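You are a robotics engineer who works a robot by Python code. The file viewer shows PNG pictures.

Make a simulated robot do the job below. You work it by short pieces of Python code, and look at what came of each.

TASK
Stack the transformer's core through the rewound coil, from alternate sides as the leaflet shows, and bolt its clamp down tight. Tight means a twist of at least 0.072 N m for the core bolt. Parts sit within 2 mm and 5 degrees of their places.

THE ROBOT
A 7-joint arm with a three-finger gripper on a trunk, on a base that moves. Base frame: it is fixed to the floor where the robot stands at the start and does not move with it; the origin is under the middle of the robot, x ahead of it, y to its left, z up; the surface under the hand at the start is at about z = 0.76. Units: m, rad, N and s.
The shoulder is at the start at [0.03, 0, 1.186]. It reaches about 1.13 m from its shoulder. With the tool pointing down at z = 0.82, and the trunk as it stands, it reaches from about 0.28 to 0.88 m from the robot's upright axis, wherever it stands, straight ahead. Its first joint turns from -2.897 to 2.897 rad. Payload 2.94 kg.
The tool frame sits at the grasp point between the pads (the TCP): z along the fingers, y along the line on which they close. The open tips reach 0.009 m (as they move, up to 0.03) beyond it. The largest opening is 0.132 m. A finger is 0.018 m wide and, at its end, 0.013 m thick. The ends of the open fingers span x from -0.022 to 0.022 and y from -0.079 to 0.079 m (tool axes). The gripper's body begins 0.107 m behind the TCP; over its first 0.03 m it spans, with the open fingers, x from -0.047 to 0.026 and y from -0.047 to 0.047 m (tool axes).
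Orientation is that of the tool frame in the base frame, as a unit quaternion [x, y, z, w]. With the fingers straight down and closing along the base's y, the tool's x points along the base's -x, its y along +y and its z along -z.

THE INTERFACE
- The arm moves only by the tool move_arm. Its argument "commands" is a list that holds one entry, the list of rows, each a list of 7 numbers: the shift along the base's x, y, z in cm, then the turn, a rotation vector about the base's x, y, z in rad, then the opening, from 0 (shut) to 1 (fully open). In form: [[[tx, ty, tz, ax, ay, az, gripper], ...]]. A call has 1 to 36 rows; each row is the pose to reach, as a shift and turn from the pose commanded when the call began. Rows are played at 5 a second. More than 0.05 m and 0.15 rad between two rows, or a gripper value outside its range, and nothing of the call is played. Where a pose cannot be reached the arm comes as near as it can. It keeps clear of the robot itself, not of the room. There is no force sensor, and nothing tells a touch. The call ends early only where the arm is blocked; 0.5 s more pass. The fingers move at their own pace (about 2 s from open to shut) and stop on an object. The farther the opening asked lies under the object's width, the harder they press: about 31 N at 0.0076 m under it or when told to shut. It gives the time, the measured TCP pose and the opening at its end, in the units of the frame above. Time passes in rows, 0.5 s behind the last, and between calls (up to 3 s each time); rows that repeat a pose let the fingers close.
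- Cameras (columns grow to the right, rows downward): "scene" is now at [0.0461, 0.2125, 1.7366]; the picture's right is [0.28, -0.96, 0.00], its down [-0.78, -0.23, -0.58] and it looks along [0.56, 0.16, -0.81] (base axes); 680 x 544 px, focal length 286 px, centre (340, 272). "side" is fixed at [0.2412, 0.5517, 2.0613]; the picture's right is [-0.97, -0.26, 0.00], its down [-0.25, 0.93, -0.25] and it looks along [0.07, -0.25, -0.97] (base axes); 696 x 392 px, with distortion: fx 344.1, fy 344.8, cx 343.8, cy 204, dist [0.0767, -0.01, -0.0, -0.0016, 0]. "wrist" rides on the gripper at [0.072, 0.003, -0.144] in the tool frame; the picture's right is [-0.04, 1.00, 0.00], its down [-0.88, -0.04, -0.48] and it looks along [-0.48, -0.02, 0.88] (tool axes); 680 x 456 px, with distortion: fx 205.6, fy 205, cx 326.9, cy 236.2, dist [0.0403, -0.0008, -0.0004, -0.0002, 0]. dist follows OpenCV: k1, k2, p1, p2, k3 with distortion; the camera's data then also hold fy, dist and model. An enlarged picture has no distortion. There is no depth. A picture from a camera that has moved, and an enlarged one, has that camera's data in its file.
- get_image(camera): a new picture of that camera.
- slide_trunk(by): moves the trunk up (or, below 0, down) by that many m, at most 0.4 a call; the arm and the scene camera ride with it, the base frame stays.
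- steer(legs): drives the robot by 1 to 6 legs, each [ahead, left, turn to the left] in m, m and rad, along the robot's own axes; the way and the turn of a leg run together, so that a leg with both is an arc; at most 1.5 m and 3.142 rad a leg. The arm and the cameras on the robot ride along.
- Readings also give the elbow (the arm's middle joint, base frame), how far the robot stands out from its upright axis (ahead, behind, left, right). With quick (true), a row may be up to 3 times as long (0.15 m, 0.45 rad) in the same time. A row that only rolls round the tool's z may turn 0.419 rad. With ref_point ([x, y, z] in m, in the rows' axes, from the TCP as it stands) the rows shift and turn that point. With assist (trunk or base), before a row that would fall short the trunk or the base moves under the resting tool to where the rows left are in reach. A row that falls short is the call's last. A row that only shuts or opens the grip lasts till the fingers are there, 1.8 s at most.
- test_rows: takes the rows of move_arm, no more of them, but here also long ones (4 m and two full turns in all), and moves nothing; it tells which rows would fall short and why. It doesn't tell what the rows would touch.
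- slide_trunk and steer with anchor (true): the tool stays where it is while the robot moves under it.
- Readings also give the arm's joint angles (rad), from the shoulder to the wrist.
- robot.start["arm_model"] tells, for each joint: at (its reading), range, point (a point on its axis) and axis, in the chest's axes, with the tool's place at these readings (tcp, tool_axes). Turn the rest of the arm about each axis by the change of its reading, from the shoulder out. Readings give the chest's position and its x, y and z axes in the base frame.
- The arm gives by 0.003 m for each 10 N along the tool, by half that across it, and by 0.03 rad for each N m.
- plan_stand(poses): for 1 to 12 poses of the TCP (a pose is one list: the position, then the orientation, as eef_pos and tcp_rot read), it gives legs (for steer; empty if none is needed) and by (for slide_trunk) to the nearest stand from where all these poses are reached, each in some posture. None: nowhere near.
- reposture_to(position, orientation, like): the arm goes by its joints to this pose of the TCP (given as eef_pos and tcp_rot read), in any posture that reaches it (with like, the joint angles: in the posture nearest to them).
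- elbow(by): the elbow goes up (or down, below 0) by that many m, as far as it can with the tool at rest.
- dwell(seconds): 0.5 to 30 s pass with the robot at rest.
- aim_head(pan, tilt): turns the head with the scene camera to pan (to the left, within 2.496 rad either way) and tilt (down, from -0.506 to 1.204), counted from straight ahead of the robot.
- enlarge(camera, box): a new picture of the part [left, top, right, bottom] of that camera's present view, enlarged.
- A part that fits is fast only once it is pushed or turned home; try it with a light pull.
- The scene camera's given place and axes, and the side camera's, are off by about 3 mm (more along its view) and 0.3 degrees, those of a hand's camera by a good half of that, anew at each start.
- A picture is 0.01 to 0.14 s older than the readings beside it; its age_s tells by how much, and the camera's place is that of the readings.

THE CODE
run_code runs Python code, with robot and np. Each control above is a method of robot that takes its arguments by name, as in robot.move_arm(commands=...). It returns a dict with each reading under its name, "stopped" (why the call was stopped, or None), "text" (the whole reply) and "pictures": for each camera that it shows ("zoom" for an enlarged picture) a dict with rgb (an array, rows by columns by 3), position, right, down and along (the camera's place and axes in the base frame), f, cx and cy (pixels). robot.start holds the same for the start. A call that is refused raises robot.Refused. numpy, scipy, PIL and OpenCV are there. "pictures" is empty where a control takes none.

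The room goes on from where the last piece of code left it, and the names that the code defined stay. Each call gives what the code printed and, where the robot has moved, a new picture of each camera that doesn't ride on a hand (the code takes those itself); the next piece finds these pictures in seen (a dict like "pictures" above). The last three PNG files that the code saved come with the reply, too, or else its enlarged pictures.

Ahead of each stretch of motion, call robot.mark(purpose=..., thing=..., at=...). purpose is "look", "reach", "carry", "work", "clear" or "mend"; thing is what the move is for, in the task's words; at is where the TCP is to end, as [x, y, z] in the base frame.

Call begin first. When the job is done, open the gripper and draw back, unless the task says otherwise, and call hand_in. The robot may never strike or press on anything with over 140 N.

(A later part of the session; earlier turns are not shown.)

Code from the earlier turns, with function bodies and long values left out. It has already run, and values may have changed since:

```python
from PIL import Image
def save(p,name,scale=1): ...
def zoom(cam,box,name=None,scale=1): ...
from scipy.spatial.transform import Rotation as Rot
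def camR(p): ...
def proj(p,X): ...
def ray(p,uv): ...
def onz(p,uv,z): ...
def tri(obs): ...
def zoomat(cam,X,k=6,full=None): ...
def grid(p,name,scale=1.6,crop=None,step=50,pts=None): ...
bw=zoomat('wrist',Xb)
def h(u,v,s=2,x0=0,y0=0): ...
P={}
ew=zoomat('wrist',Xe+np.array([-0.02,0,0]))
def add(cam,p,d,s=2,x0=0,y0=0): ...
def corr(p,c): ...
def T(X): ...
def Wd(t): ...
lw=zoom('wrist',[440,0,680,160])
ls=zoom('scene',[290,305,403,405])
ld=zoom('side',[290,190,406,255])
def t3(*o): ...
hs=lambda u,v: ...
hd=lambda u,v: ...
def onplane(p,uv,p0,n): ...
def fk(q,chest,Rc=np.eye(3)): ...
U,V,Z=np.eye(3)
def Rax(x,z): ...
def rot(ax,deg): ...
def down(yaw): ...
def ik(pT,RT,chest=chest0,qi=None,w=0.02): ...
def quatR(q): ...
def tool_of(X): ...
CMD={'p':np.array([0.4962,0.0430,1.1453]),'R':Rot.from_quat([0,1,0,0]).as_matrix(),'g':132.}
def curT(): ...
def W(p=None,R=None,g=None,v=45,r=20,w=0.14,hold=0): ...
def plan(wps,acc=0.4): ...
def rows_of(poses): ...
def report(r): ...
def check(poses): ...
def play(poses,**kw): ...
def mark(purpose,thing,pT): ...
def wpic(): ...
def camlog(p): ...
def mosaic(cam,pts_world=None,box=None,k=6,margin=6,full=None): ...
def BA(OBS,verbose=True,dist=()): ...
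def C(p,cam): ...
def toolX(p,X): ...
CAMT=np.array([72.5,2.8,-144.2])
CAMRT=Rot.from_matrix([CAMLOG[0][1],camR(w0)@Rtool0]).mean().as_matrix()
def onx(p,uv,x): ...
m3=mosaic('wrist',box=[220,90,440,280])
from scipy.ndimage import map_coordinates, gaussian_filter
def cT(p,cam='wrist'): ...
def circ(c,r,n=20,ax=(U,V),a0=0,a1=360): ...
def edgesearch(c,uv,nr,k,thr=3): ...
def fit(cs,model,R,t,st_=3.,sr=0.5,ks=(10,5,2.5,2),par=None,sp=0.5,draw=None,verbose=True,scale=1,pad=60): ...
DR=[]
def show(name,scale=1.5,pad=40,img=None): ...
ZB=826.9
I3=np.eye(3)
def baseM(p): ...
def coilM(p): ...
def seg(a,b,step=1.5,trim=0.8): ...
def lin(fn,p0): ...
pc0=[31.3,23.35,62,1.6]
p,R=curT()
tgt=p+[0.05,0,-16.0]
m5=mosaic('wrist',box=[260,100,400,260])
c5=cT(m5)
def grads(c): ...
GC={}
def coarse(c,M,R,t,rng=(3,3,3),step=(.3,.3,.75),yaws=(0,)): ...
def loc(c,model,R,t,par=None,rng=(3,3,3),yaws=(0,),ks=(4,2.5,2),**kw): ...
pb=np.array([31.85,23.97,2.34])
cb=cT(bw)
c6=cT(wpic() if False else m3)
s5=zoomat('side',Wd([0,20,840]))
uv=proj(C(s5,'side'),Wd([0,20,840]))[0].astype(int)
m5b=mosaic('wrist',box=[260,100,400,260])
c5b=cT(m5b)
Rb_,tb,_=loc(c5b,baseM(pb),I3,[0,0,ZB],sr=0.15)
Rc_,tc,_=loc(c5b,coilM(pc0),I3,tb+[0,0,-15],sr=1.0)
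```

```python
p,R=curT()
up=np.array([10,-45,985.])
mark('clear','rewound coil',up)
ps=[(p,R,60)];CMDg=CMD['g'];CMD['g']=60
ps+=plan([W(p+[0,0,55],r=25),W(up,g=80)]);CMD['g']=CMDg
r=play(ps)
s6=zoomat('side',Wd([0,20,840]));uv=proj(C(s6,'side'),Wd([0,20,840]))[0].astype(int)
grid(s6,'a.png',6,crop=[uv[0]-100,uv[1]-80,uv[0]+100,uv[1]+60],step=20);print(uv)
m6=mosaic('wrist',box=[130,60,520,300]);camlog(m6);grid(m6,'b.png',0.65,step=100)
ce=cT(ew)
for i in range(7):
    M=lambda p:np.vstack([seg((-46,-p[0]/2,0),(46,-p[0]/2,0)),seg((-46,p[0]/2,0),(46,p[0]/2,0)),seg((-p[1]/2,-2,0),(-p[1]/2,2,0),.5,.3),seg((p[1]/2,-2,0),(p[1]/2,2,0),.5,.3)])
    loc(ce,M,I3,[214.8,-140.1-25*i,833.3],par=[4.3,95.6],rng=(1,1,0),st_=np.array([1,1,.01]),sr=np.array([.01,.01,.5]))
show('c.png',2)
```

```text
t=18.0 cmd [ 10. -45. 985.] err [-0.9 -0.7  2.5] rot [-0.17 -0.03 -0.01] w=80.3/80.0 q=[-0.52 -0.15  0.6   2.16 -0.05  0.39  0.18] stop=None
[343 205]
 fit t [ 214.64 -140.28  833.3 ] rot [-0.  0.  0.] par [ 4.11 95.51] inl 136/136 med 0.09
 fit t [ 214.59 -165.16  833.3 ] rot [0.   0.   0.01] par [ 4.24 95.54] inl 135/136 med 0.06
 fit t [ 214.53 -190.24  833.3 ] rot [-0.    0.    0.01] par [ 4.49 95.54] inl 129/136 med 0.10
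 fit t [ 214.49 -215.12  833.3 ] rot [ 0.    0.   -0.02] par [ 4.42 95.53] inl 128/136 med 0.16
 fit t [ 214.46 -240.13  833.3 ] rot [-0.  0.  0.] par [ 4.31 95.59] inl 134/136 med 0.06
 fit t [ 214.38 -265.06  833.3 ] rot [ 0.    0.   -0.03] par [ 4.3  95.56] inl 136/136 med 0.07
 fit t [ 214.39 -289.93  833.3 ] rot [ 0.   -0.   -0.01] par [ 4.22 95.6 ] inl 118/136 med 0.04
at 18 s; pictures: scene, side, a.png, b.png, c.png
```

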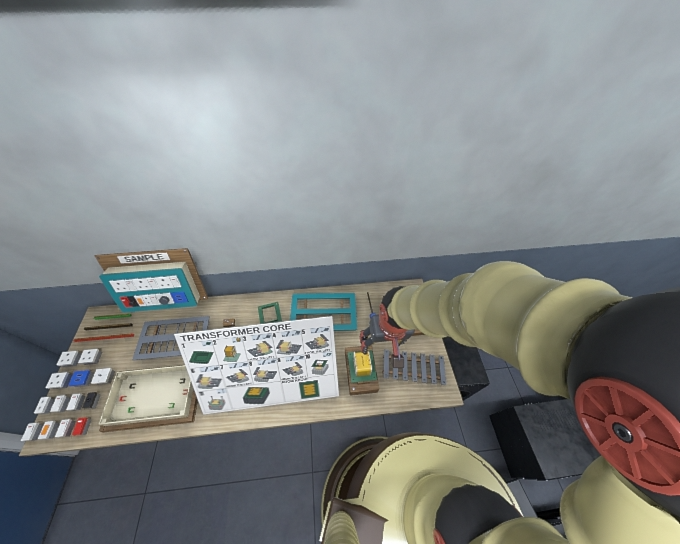

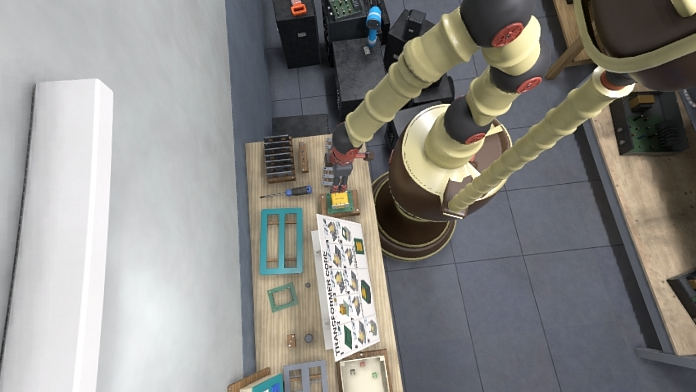

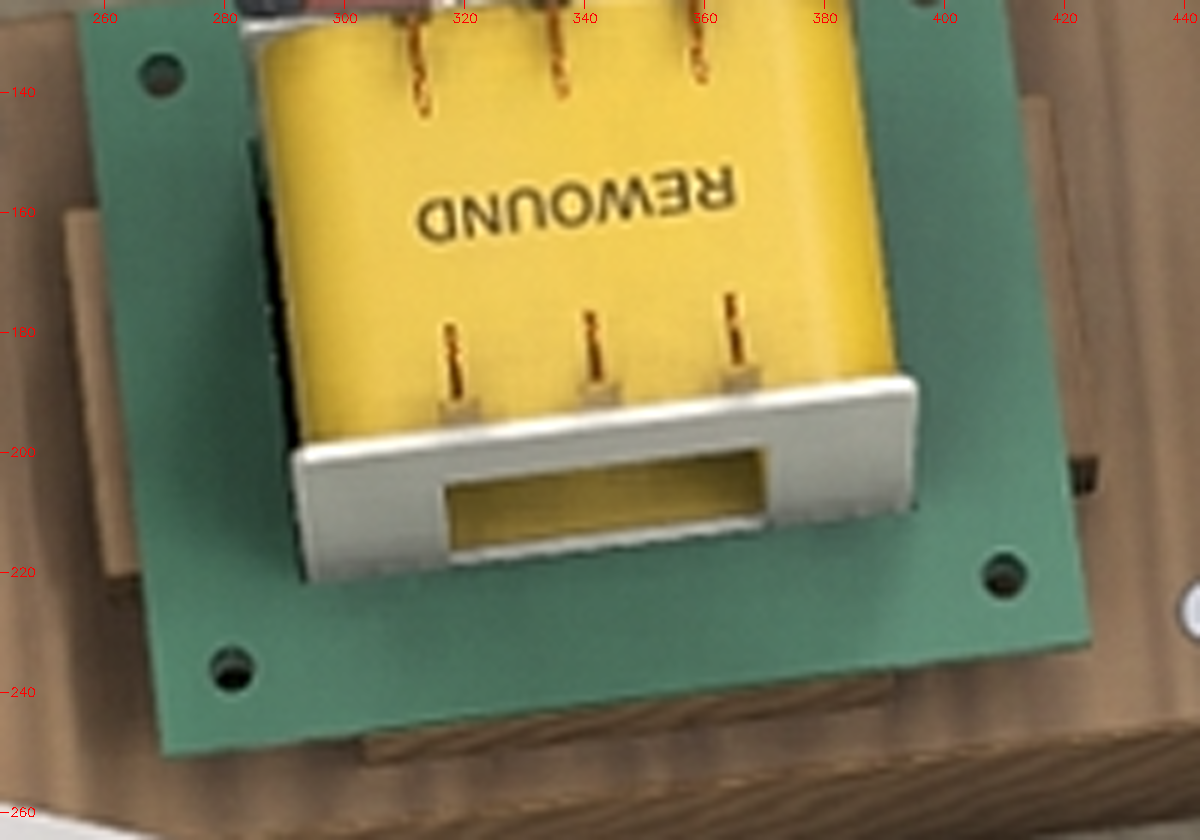

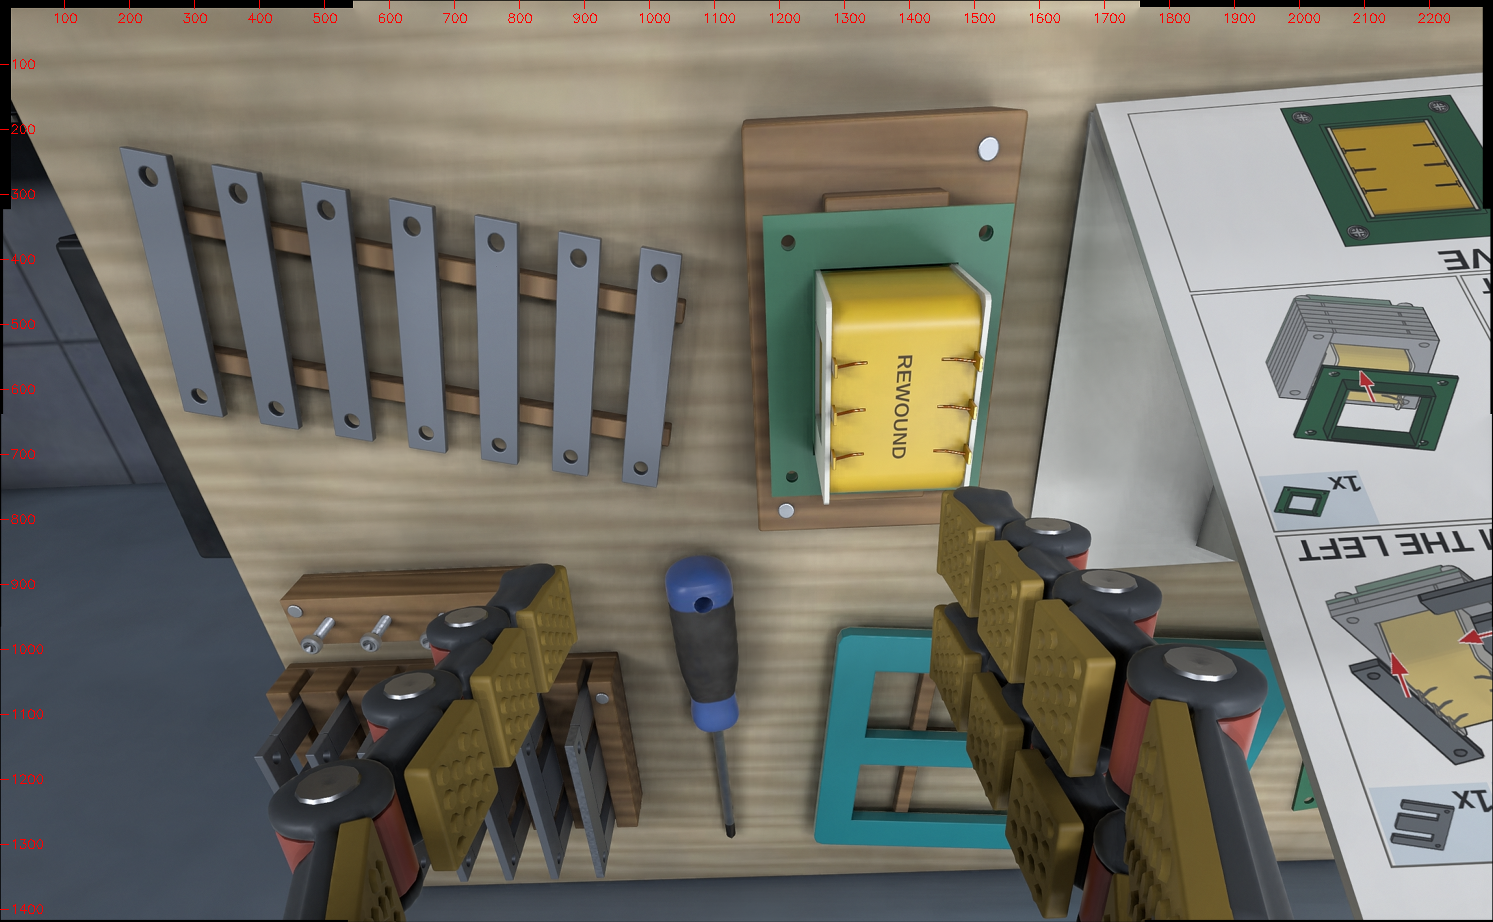

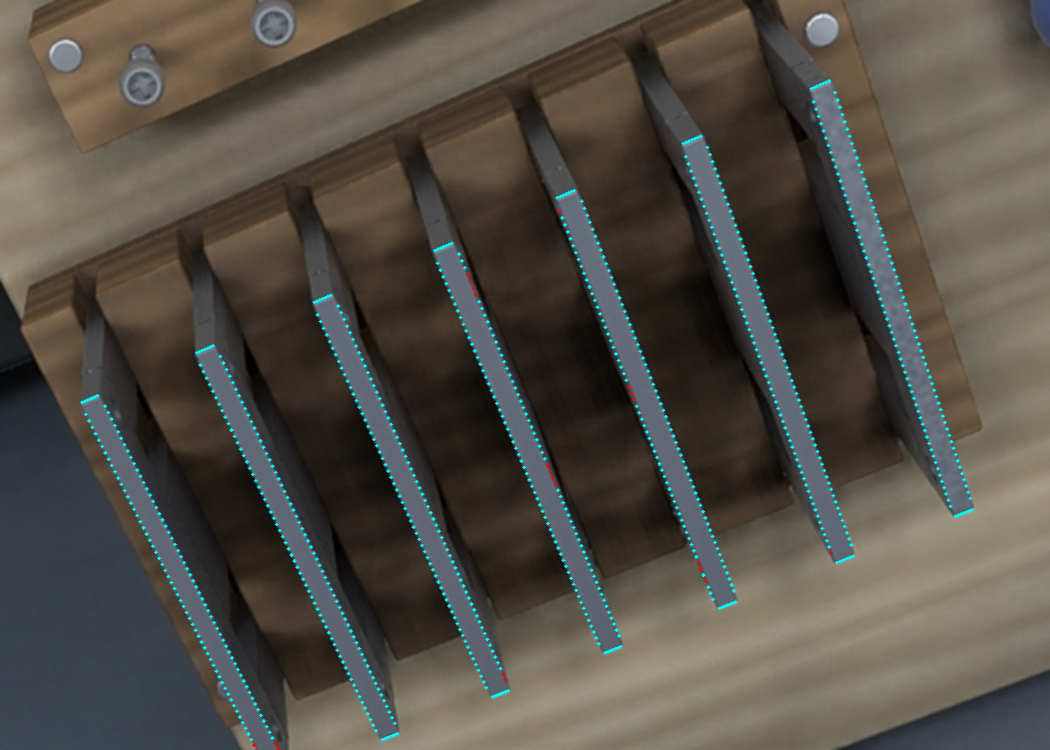

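```python
cs6=cT(s6,'side')
def baseFull(p=pb,parts='nfrlh'):
    L=[]
    if 'n' in parts: L.append(seg((-48,-40,0),(-48,40,0)))
    if 'f' in parts: L.append(seg((48,-40,0),(48,40,0)))
    if 'r' in parts: L.append(seg((-48,-40,0),(48,-40,0)))
    if 'l' in parts: L.append(seg((-48,40,0),(48,40,0)))
    if 'h' in parts: L+=[circ((a,b,0),p[2]) for a in(-40,40) for b in(-32,32)]
    return np.vstack(L)
_,tb,_=loc(cs6,baseFull(),I3,[0,0,ZB],sr=0.05,rng=(2,2,0),st_=np.array([2,2,.01]))
hh=lambda u,v:h(u,v,6,uv[0]-100,uv[1]-80)
for n,q in [('wTF',(445,484)),('wTN',(765,448)),('wBF',(451,564)),('wBN',(768,527)),('flTF',(297,463)),('flTN',(915,389))]: print(n,np.round(onplane(cs6,hh(*q),tb+[0,23.85,0],V)-tb,2))
c6=cT(m6)
_,tb,_=loc(c6,baseFull(parts='nrh'),I3,[0,0,ZB],sr=0.1)
cl=cT(lw);cs_=cT(ls,'scene');c3=cT(m3)
# leaflet's right edge: a line through the corners seen in several pictures
X,res=tri([(c6,h(1097,104,.65)),(c3,(1049,71)),(cs_,h(596,995)),(cT(ld,'side'),h(851,406))]);print('bottom corner',X,res,tb)
top=T(P['lt']);
for z in (830,858,880): print(z,X+(top-X)*(z-X[2])/(top[2]-X[2]))
Le=lambda p:seg(X+(top-X)*.02,X+(top-X)*.7)
DR.append((c6['rgb'],proj(c6,Le(0)[:,:3]),np.ones(len(Le(0)),bool)));show('a.png',1.2)
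```

```text
fit t [ -0.02  -0.49 826.9 ] rot [-0.    0.01  0.02] par [] inl 282/312 med 0.14
wTF [16.22 23.85 33.11]
wTN [-16.1   23.85  32.2 ]
wBF [16.26 23.85  0.36]
wBN [-16.57  23.85  -0.06]
flTF [30.66 23.85 48.24]
flTN [-31.    23.85  48.29]
 fit t [ -1.32  -1.05 825.53] rot [ 0.03  0.04 -0.  ] par [] inl 182/196 med 0.10
bottom corner [-71.4085  80.1127 769.9015] [0.9566 0.619  0.5213 0.3267] [ -1.3207  -1.0494 825.5341]
830 [-36.4047  80.8657 830.    ]
858 [-20.0963  81.2165 858.    ]
880 [ -7.2826  81.4922 880.    ]
at 18 s; pictures: a.png
```

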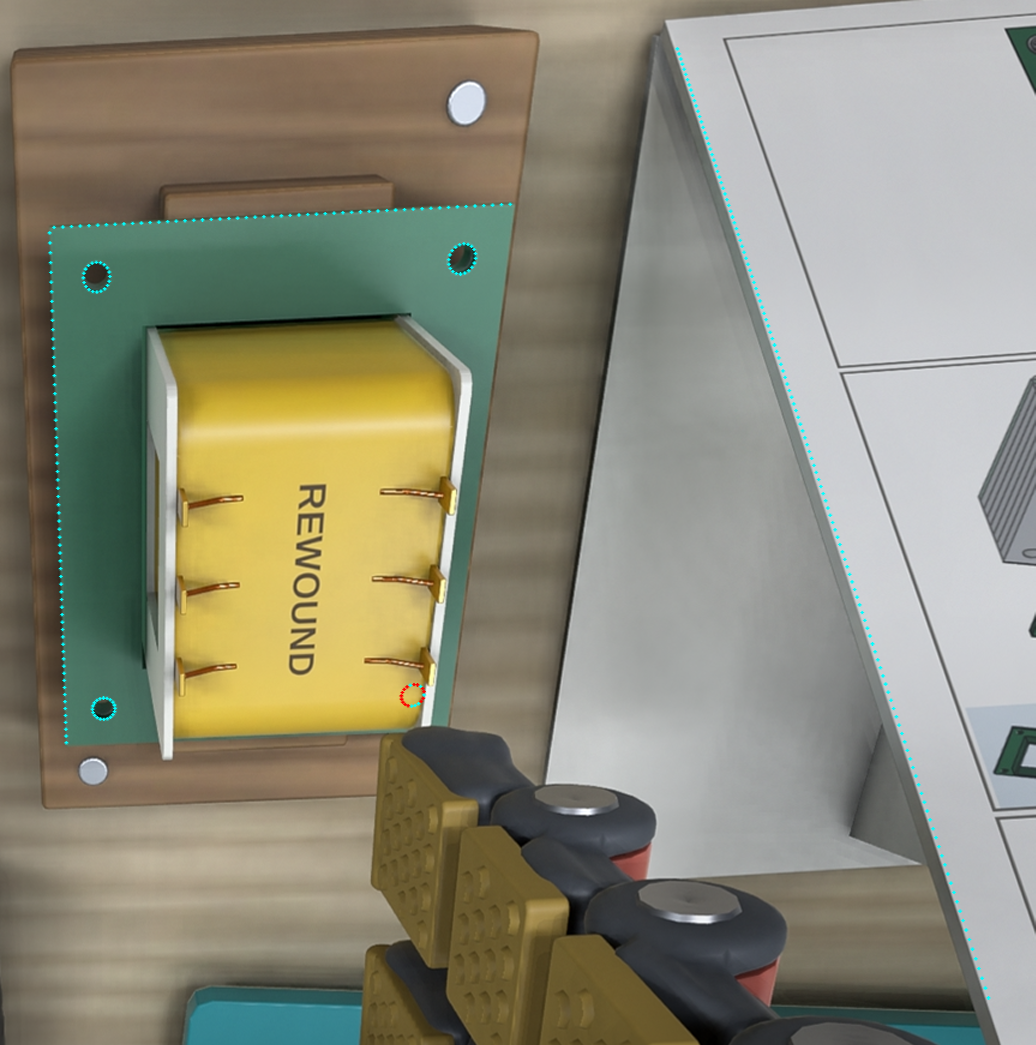

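```python
p,R=curT();tgt=np.array([14,51,921.])
mark('reach','leaflet',tgt)
ps=plan([W([13,10,935],g=4,v=25,r=30),W(tgt,v=12)])
ps=[(a,b,4) for a,b,c in ps]
r=play(ps)
m7=mosaic('wrist',box=[270,90,470,300]);camlog(m7);grid(m7,'a.png',1,step=100)
s7=zoomat('side',Wd([20,82,930]));grid(s7,'b.png',2)
s7s=zoomat('scene',Wd([20,82,930]));grid(s7s,'c.png',2)
```

```text
t=20.1 cmd [ 14.  51. 921.] err [-1.2 -1.   2. ] rot [ 0.18 -0.1  -0.21] w=4.5/4.0 q=[-0.78 -0.01  0.72  2.04 -0.19  0.27  0.57] stop=None
at 20 s; pictures: scene, side, a.png, b.png, c.png
```

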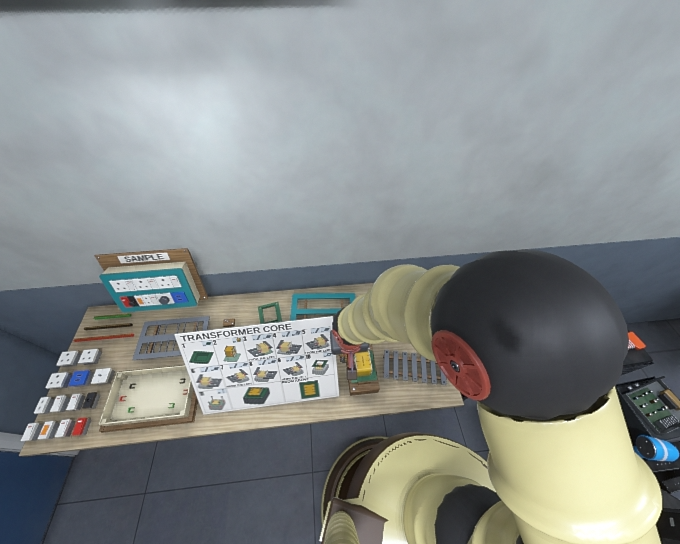

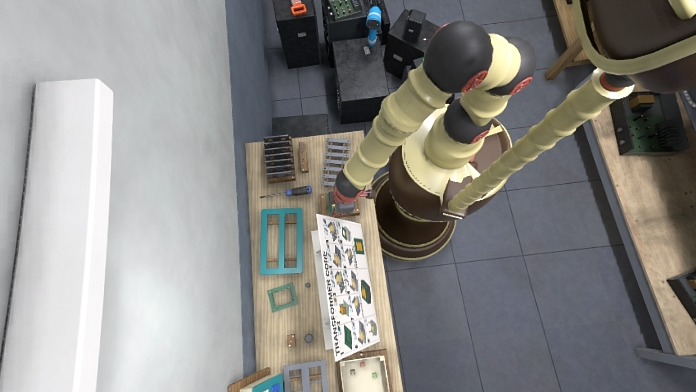

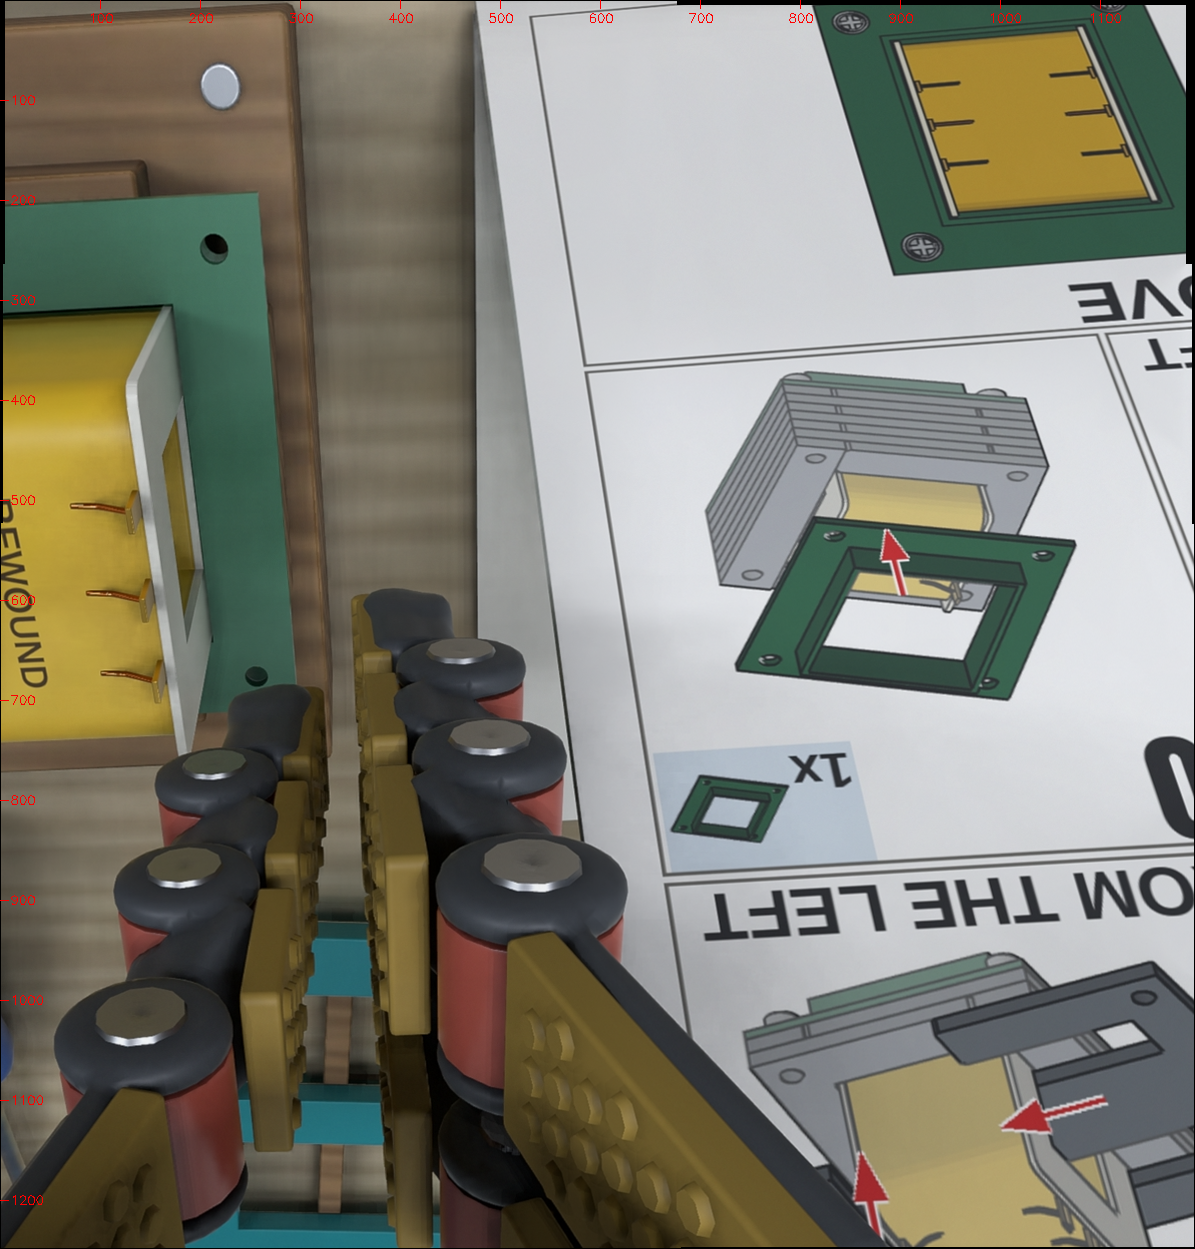

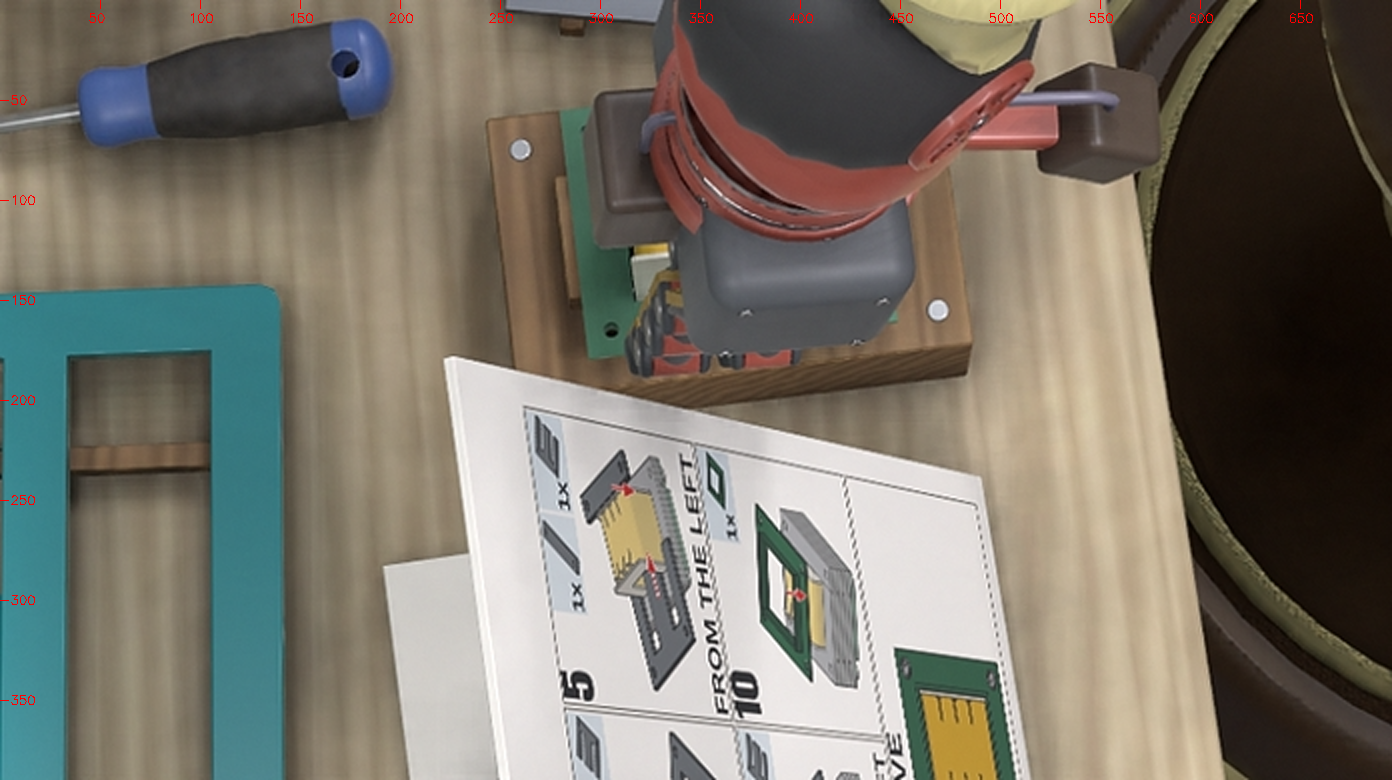

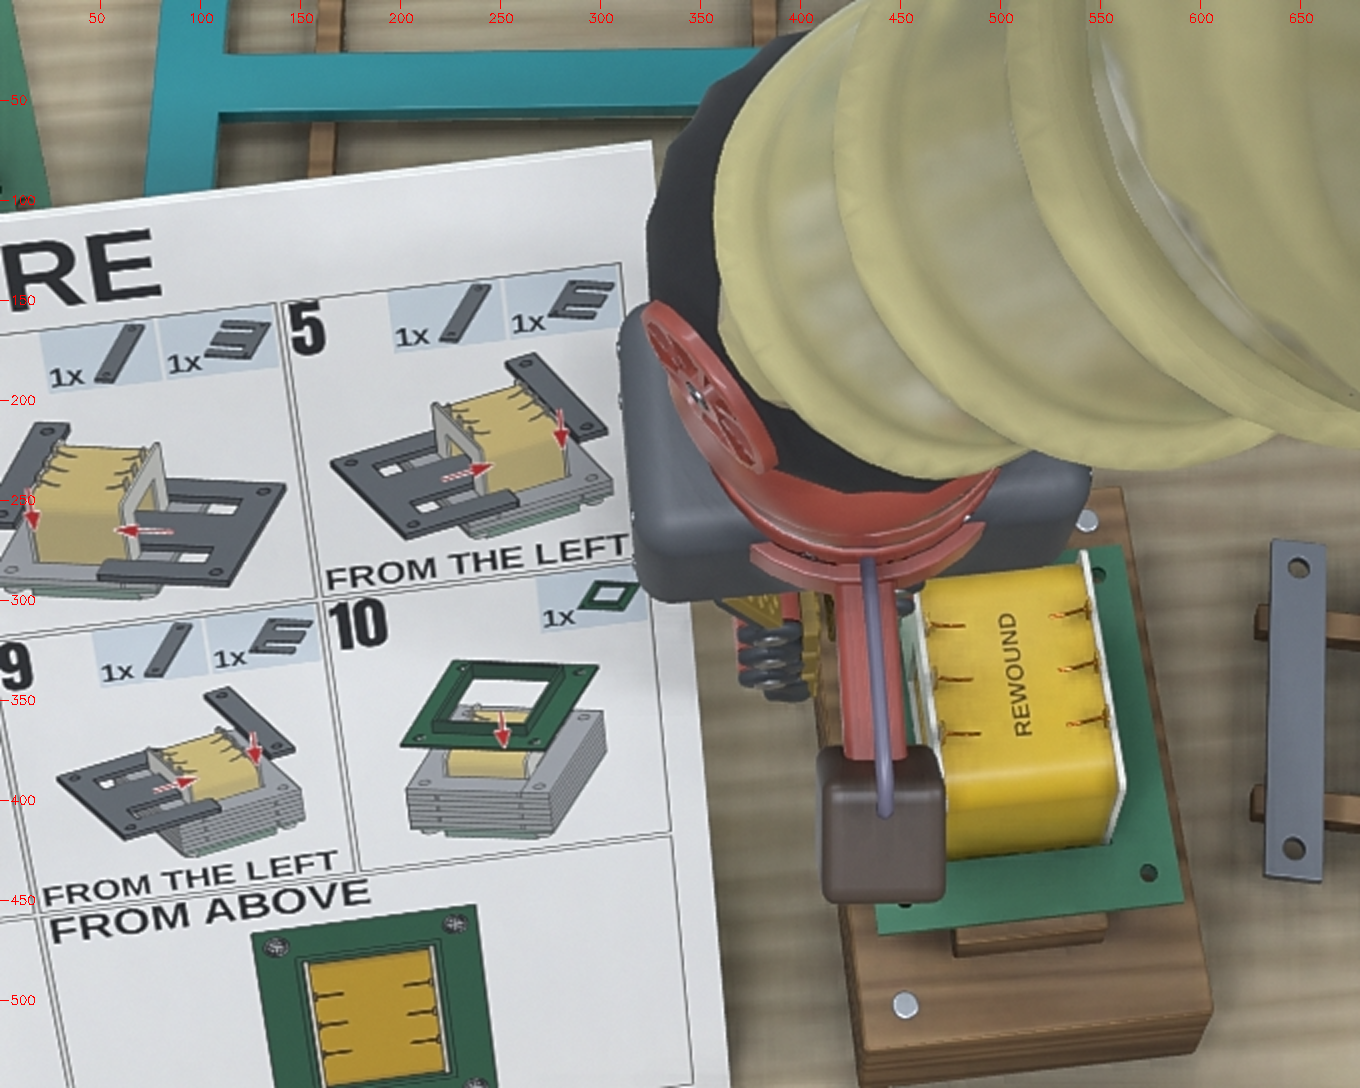

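```python
for n,uv,x in [('kn3 out',(524,668),22),('kn2 out',(566,760),22),('kn1 out',(627,886),22),('pin3',(461,650),24),('pin1',(532,862),24),('tip f1',(354,598),22),('tip th',(322,690),9),('tip back',(450,600),21)]:
    print(n,np.round(onx(m7,uv,x),1))
ky=onx(m7,(524,668),22)[1]
c7=cT(m7);tcpv=(c7['position']-curT()[1]@CAMT)[1];print('tcp v',tcpv,'gap',82.1-tcpv-ky)
gap=82.1-tcpv-ky
assert 4<gap<14
p,R=curT();mark('work','leaflet',p+[0,gap+3.5,0])
r=play(plan([W(p+[0,gap+3.5,0],v=4)]))
m8=mosaic('wrist',box=[250,90,450,300]);camlog(m8);grid(m8,'a.png',1,step=100)
s8=zoomat('side',Wd([20,82,930]));grid(s8,'b.png',2)
Image.fromarray(np.clip(128+2*(s8['rgb'].astype(int)-s7['rgb']),0,255).astype(np.uint8)).resize((1392,780)).save('c.png')
```

```text
kn3 out [22.  22.5 -2.1]
kn2 out [ 22.   23.1 -29.9]
kn1 out [ 22.   24.  -55.9]
pin3 [24.  15.1 -0.4]
pin1 [ 24.   16.3 -54.8]
tip f1 [22.   2.3 30.6]
tip th [ 9.  -3.  28.5]
tip back [21.  16.2 31. ]
tcp v 51.536532257948764 gap 8.0387921901476
t=21.1 cmd [ 14.    62.54 921.  ] err [-1.2 -1.1  0.3] rot [ 0.17 -0.1  -0.09] w=4.5/4.0 q=[-0.8  -0.01  0.72  2.02 -0.2   0.28  0.61] stop=None
at 21 s; pictures: scene, side, a.png, b.png, c.png
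```

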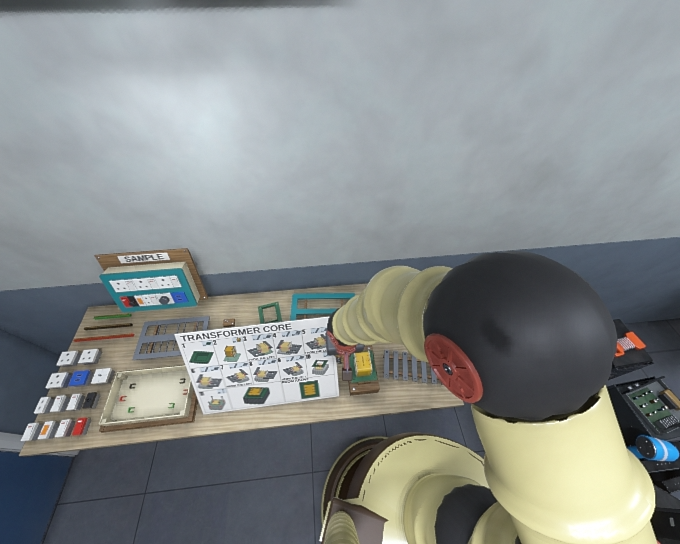

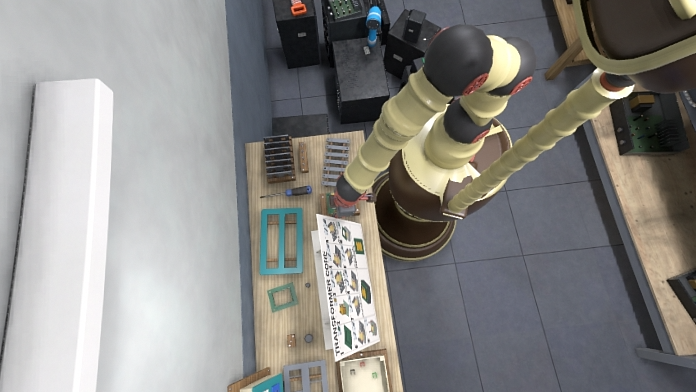

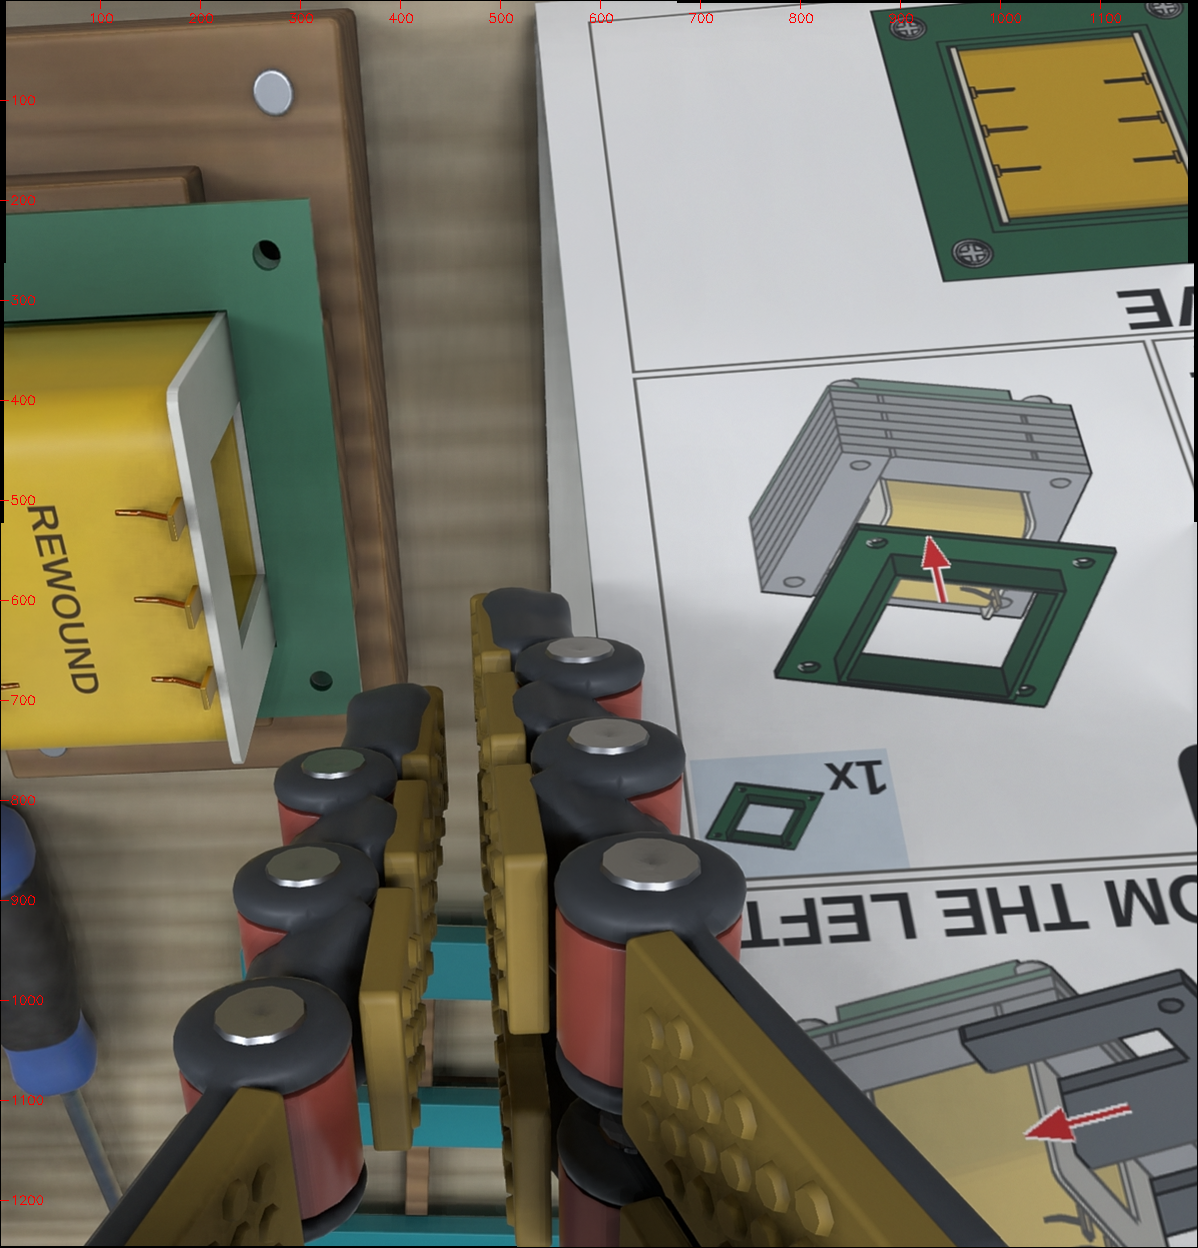

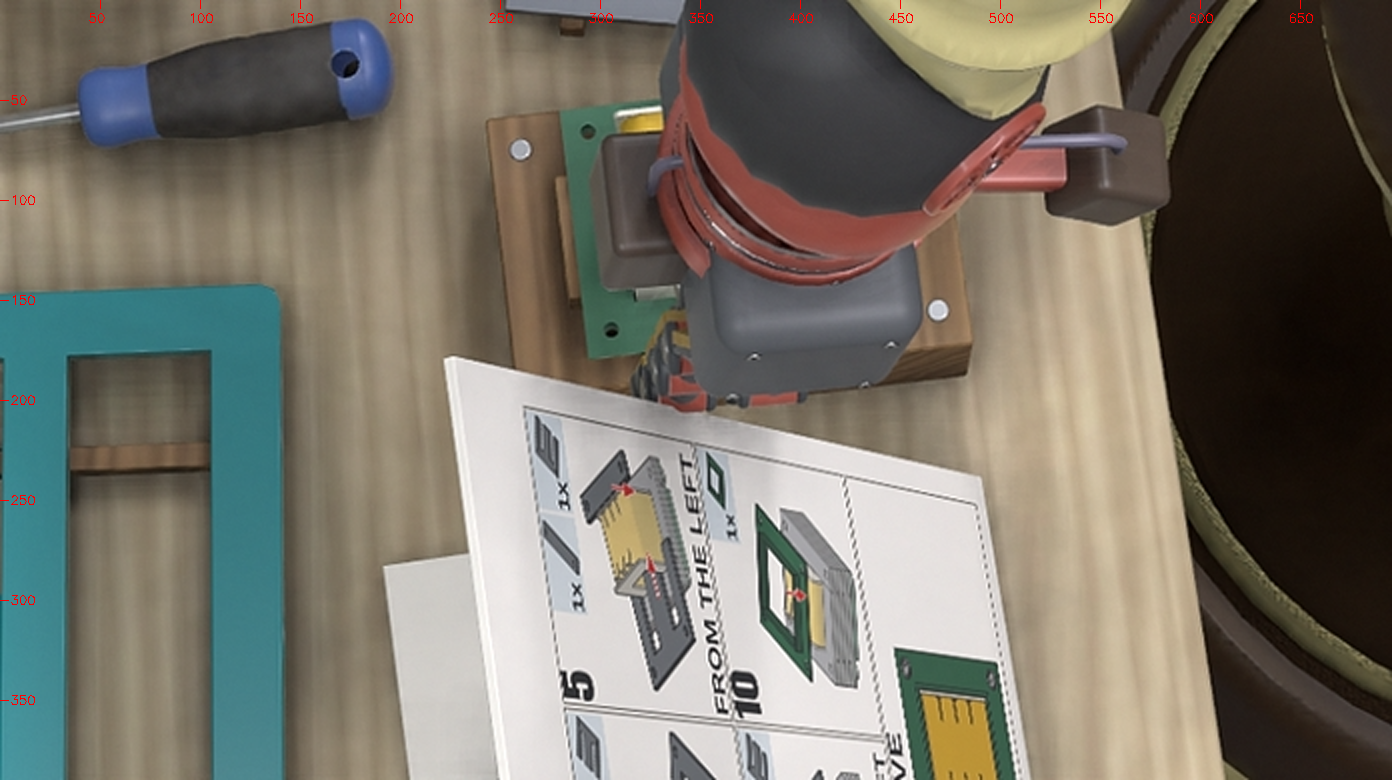

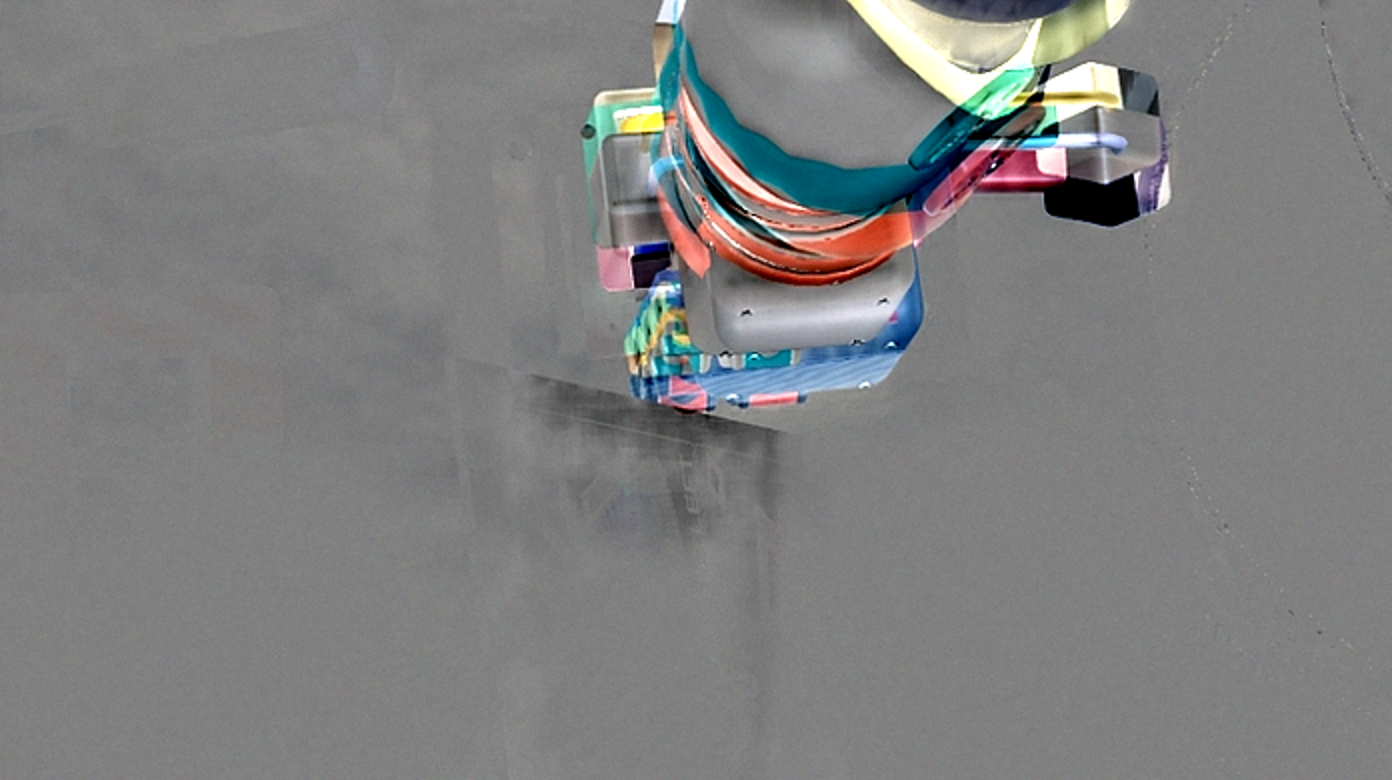

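```python
def campose(m,model,**kw):
    "TCP place against the base, from a wrist picture"
    c=cT(m);Rr,t,_=loc(c,model,I3,[0,0,ZB],sr=0.15,verbose=False,**kw)
    Rtool=Rr.T@camR(c).T@CAMRT;pc_=Rr.T@(c['position']-t)+[0,0,ZB]
    return pc_-Rtool@CAMT,Rtool
Mb=np.vstack([seg((-48,15,0),(-48,40,0)),seg((-48,40,0),(46,40,0)),circ((-40,32,0),2.34),circ((40,32,0),2.34),seg((-31.85,10,0),(-31.85,23,0)),circ((-61.8,33.8,-17.3),3.4)])
for m in(m7,m8): a,b=campose(m,Mb);print(np.round(a,2),np.round(Rot.from_matrix(b@curT()[1].T).as_rotvec(degrees=True),2))
show('a.png',1)
zz=zoom('side',[318,205,346,221]);grid(zz,'b.png',2)
```

```text
[ 13.32  50.56 922.04] [ 0.12 -0.21 -0.28]
[ 13.05  61.65 921.75] [ 0.18 -0.07 -0.29]
at 21 s; pictures: a.png, b.png
```

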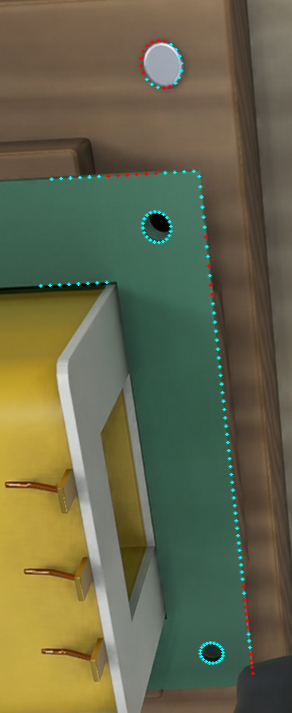

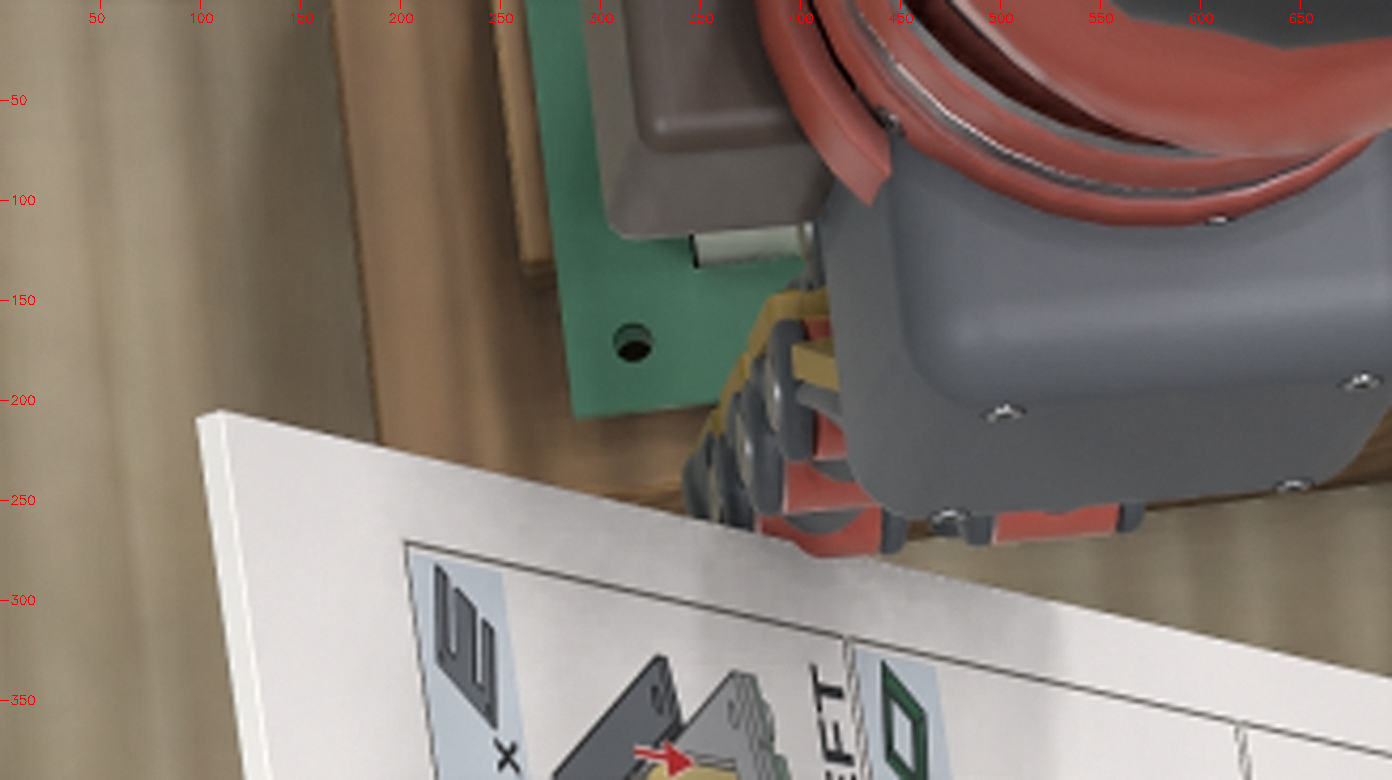

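```python
p,R=curT();mark('work','leaflet',p+[0,7.5,0])
r=play(plan([W(p+[0,7.5,0],v=3)]))
m9=mosaic('wrist',box=[240,90,440,300]);camlog(m9);grid(m9,'a.png',1,step=100)
a,b=campose(m9,Mb);print(np.round(a,2),np.round(Rot.from_matrix(b@curT()[1].T).as_rotvec(degrees=True),2));DR.clear()
zz=zoom('side',[318,205,346,221]);grid(zz,'b.png',2)
s9=zoomat('side',Wd([20,82,930]))
Image.fromarray(np.clip(128+2*(s9['rgb'].astype(int)-s7['rgb']),0,255).astype(np.uint8)).resize((1392,780)).save('c.png')
```

```text
t=22.1 cmd [ 14.    70.04 921.  ] err [-0.6 -1.9  2. ] rot [ 0.09  0.04 -0.21] w=4.5/4.0 q=[-0.82 -0.    0.72  2.01 -0.2   0.29  0.63] stop=None
[ 13.47  68.98 922.31] [ 0.16 -0.12 -0.31]
at 22 s; pictures: scene, side, a.png, b.png, c.png
```

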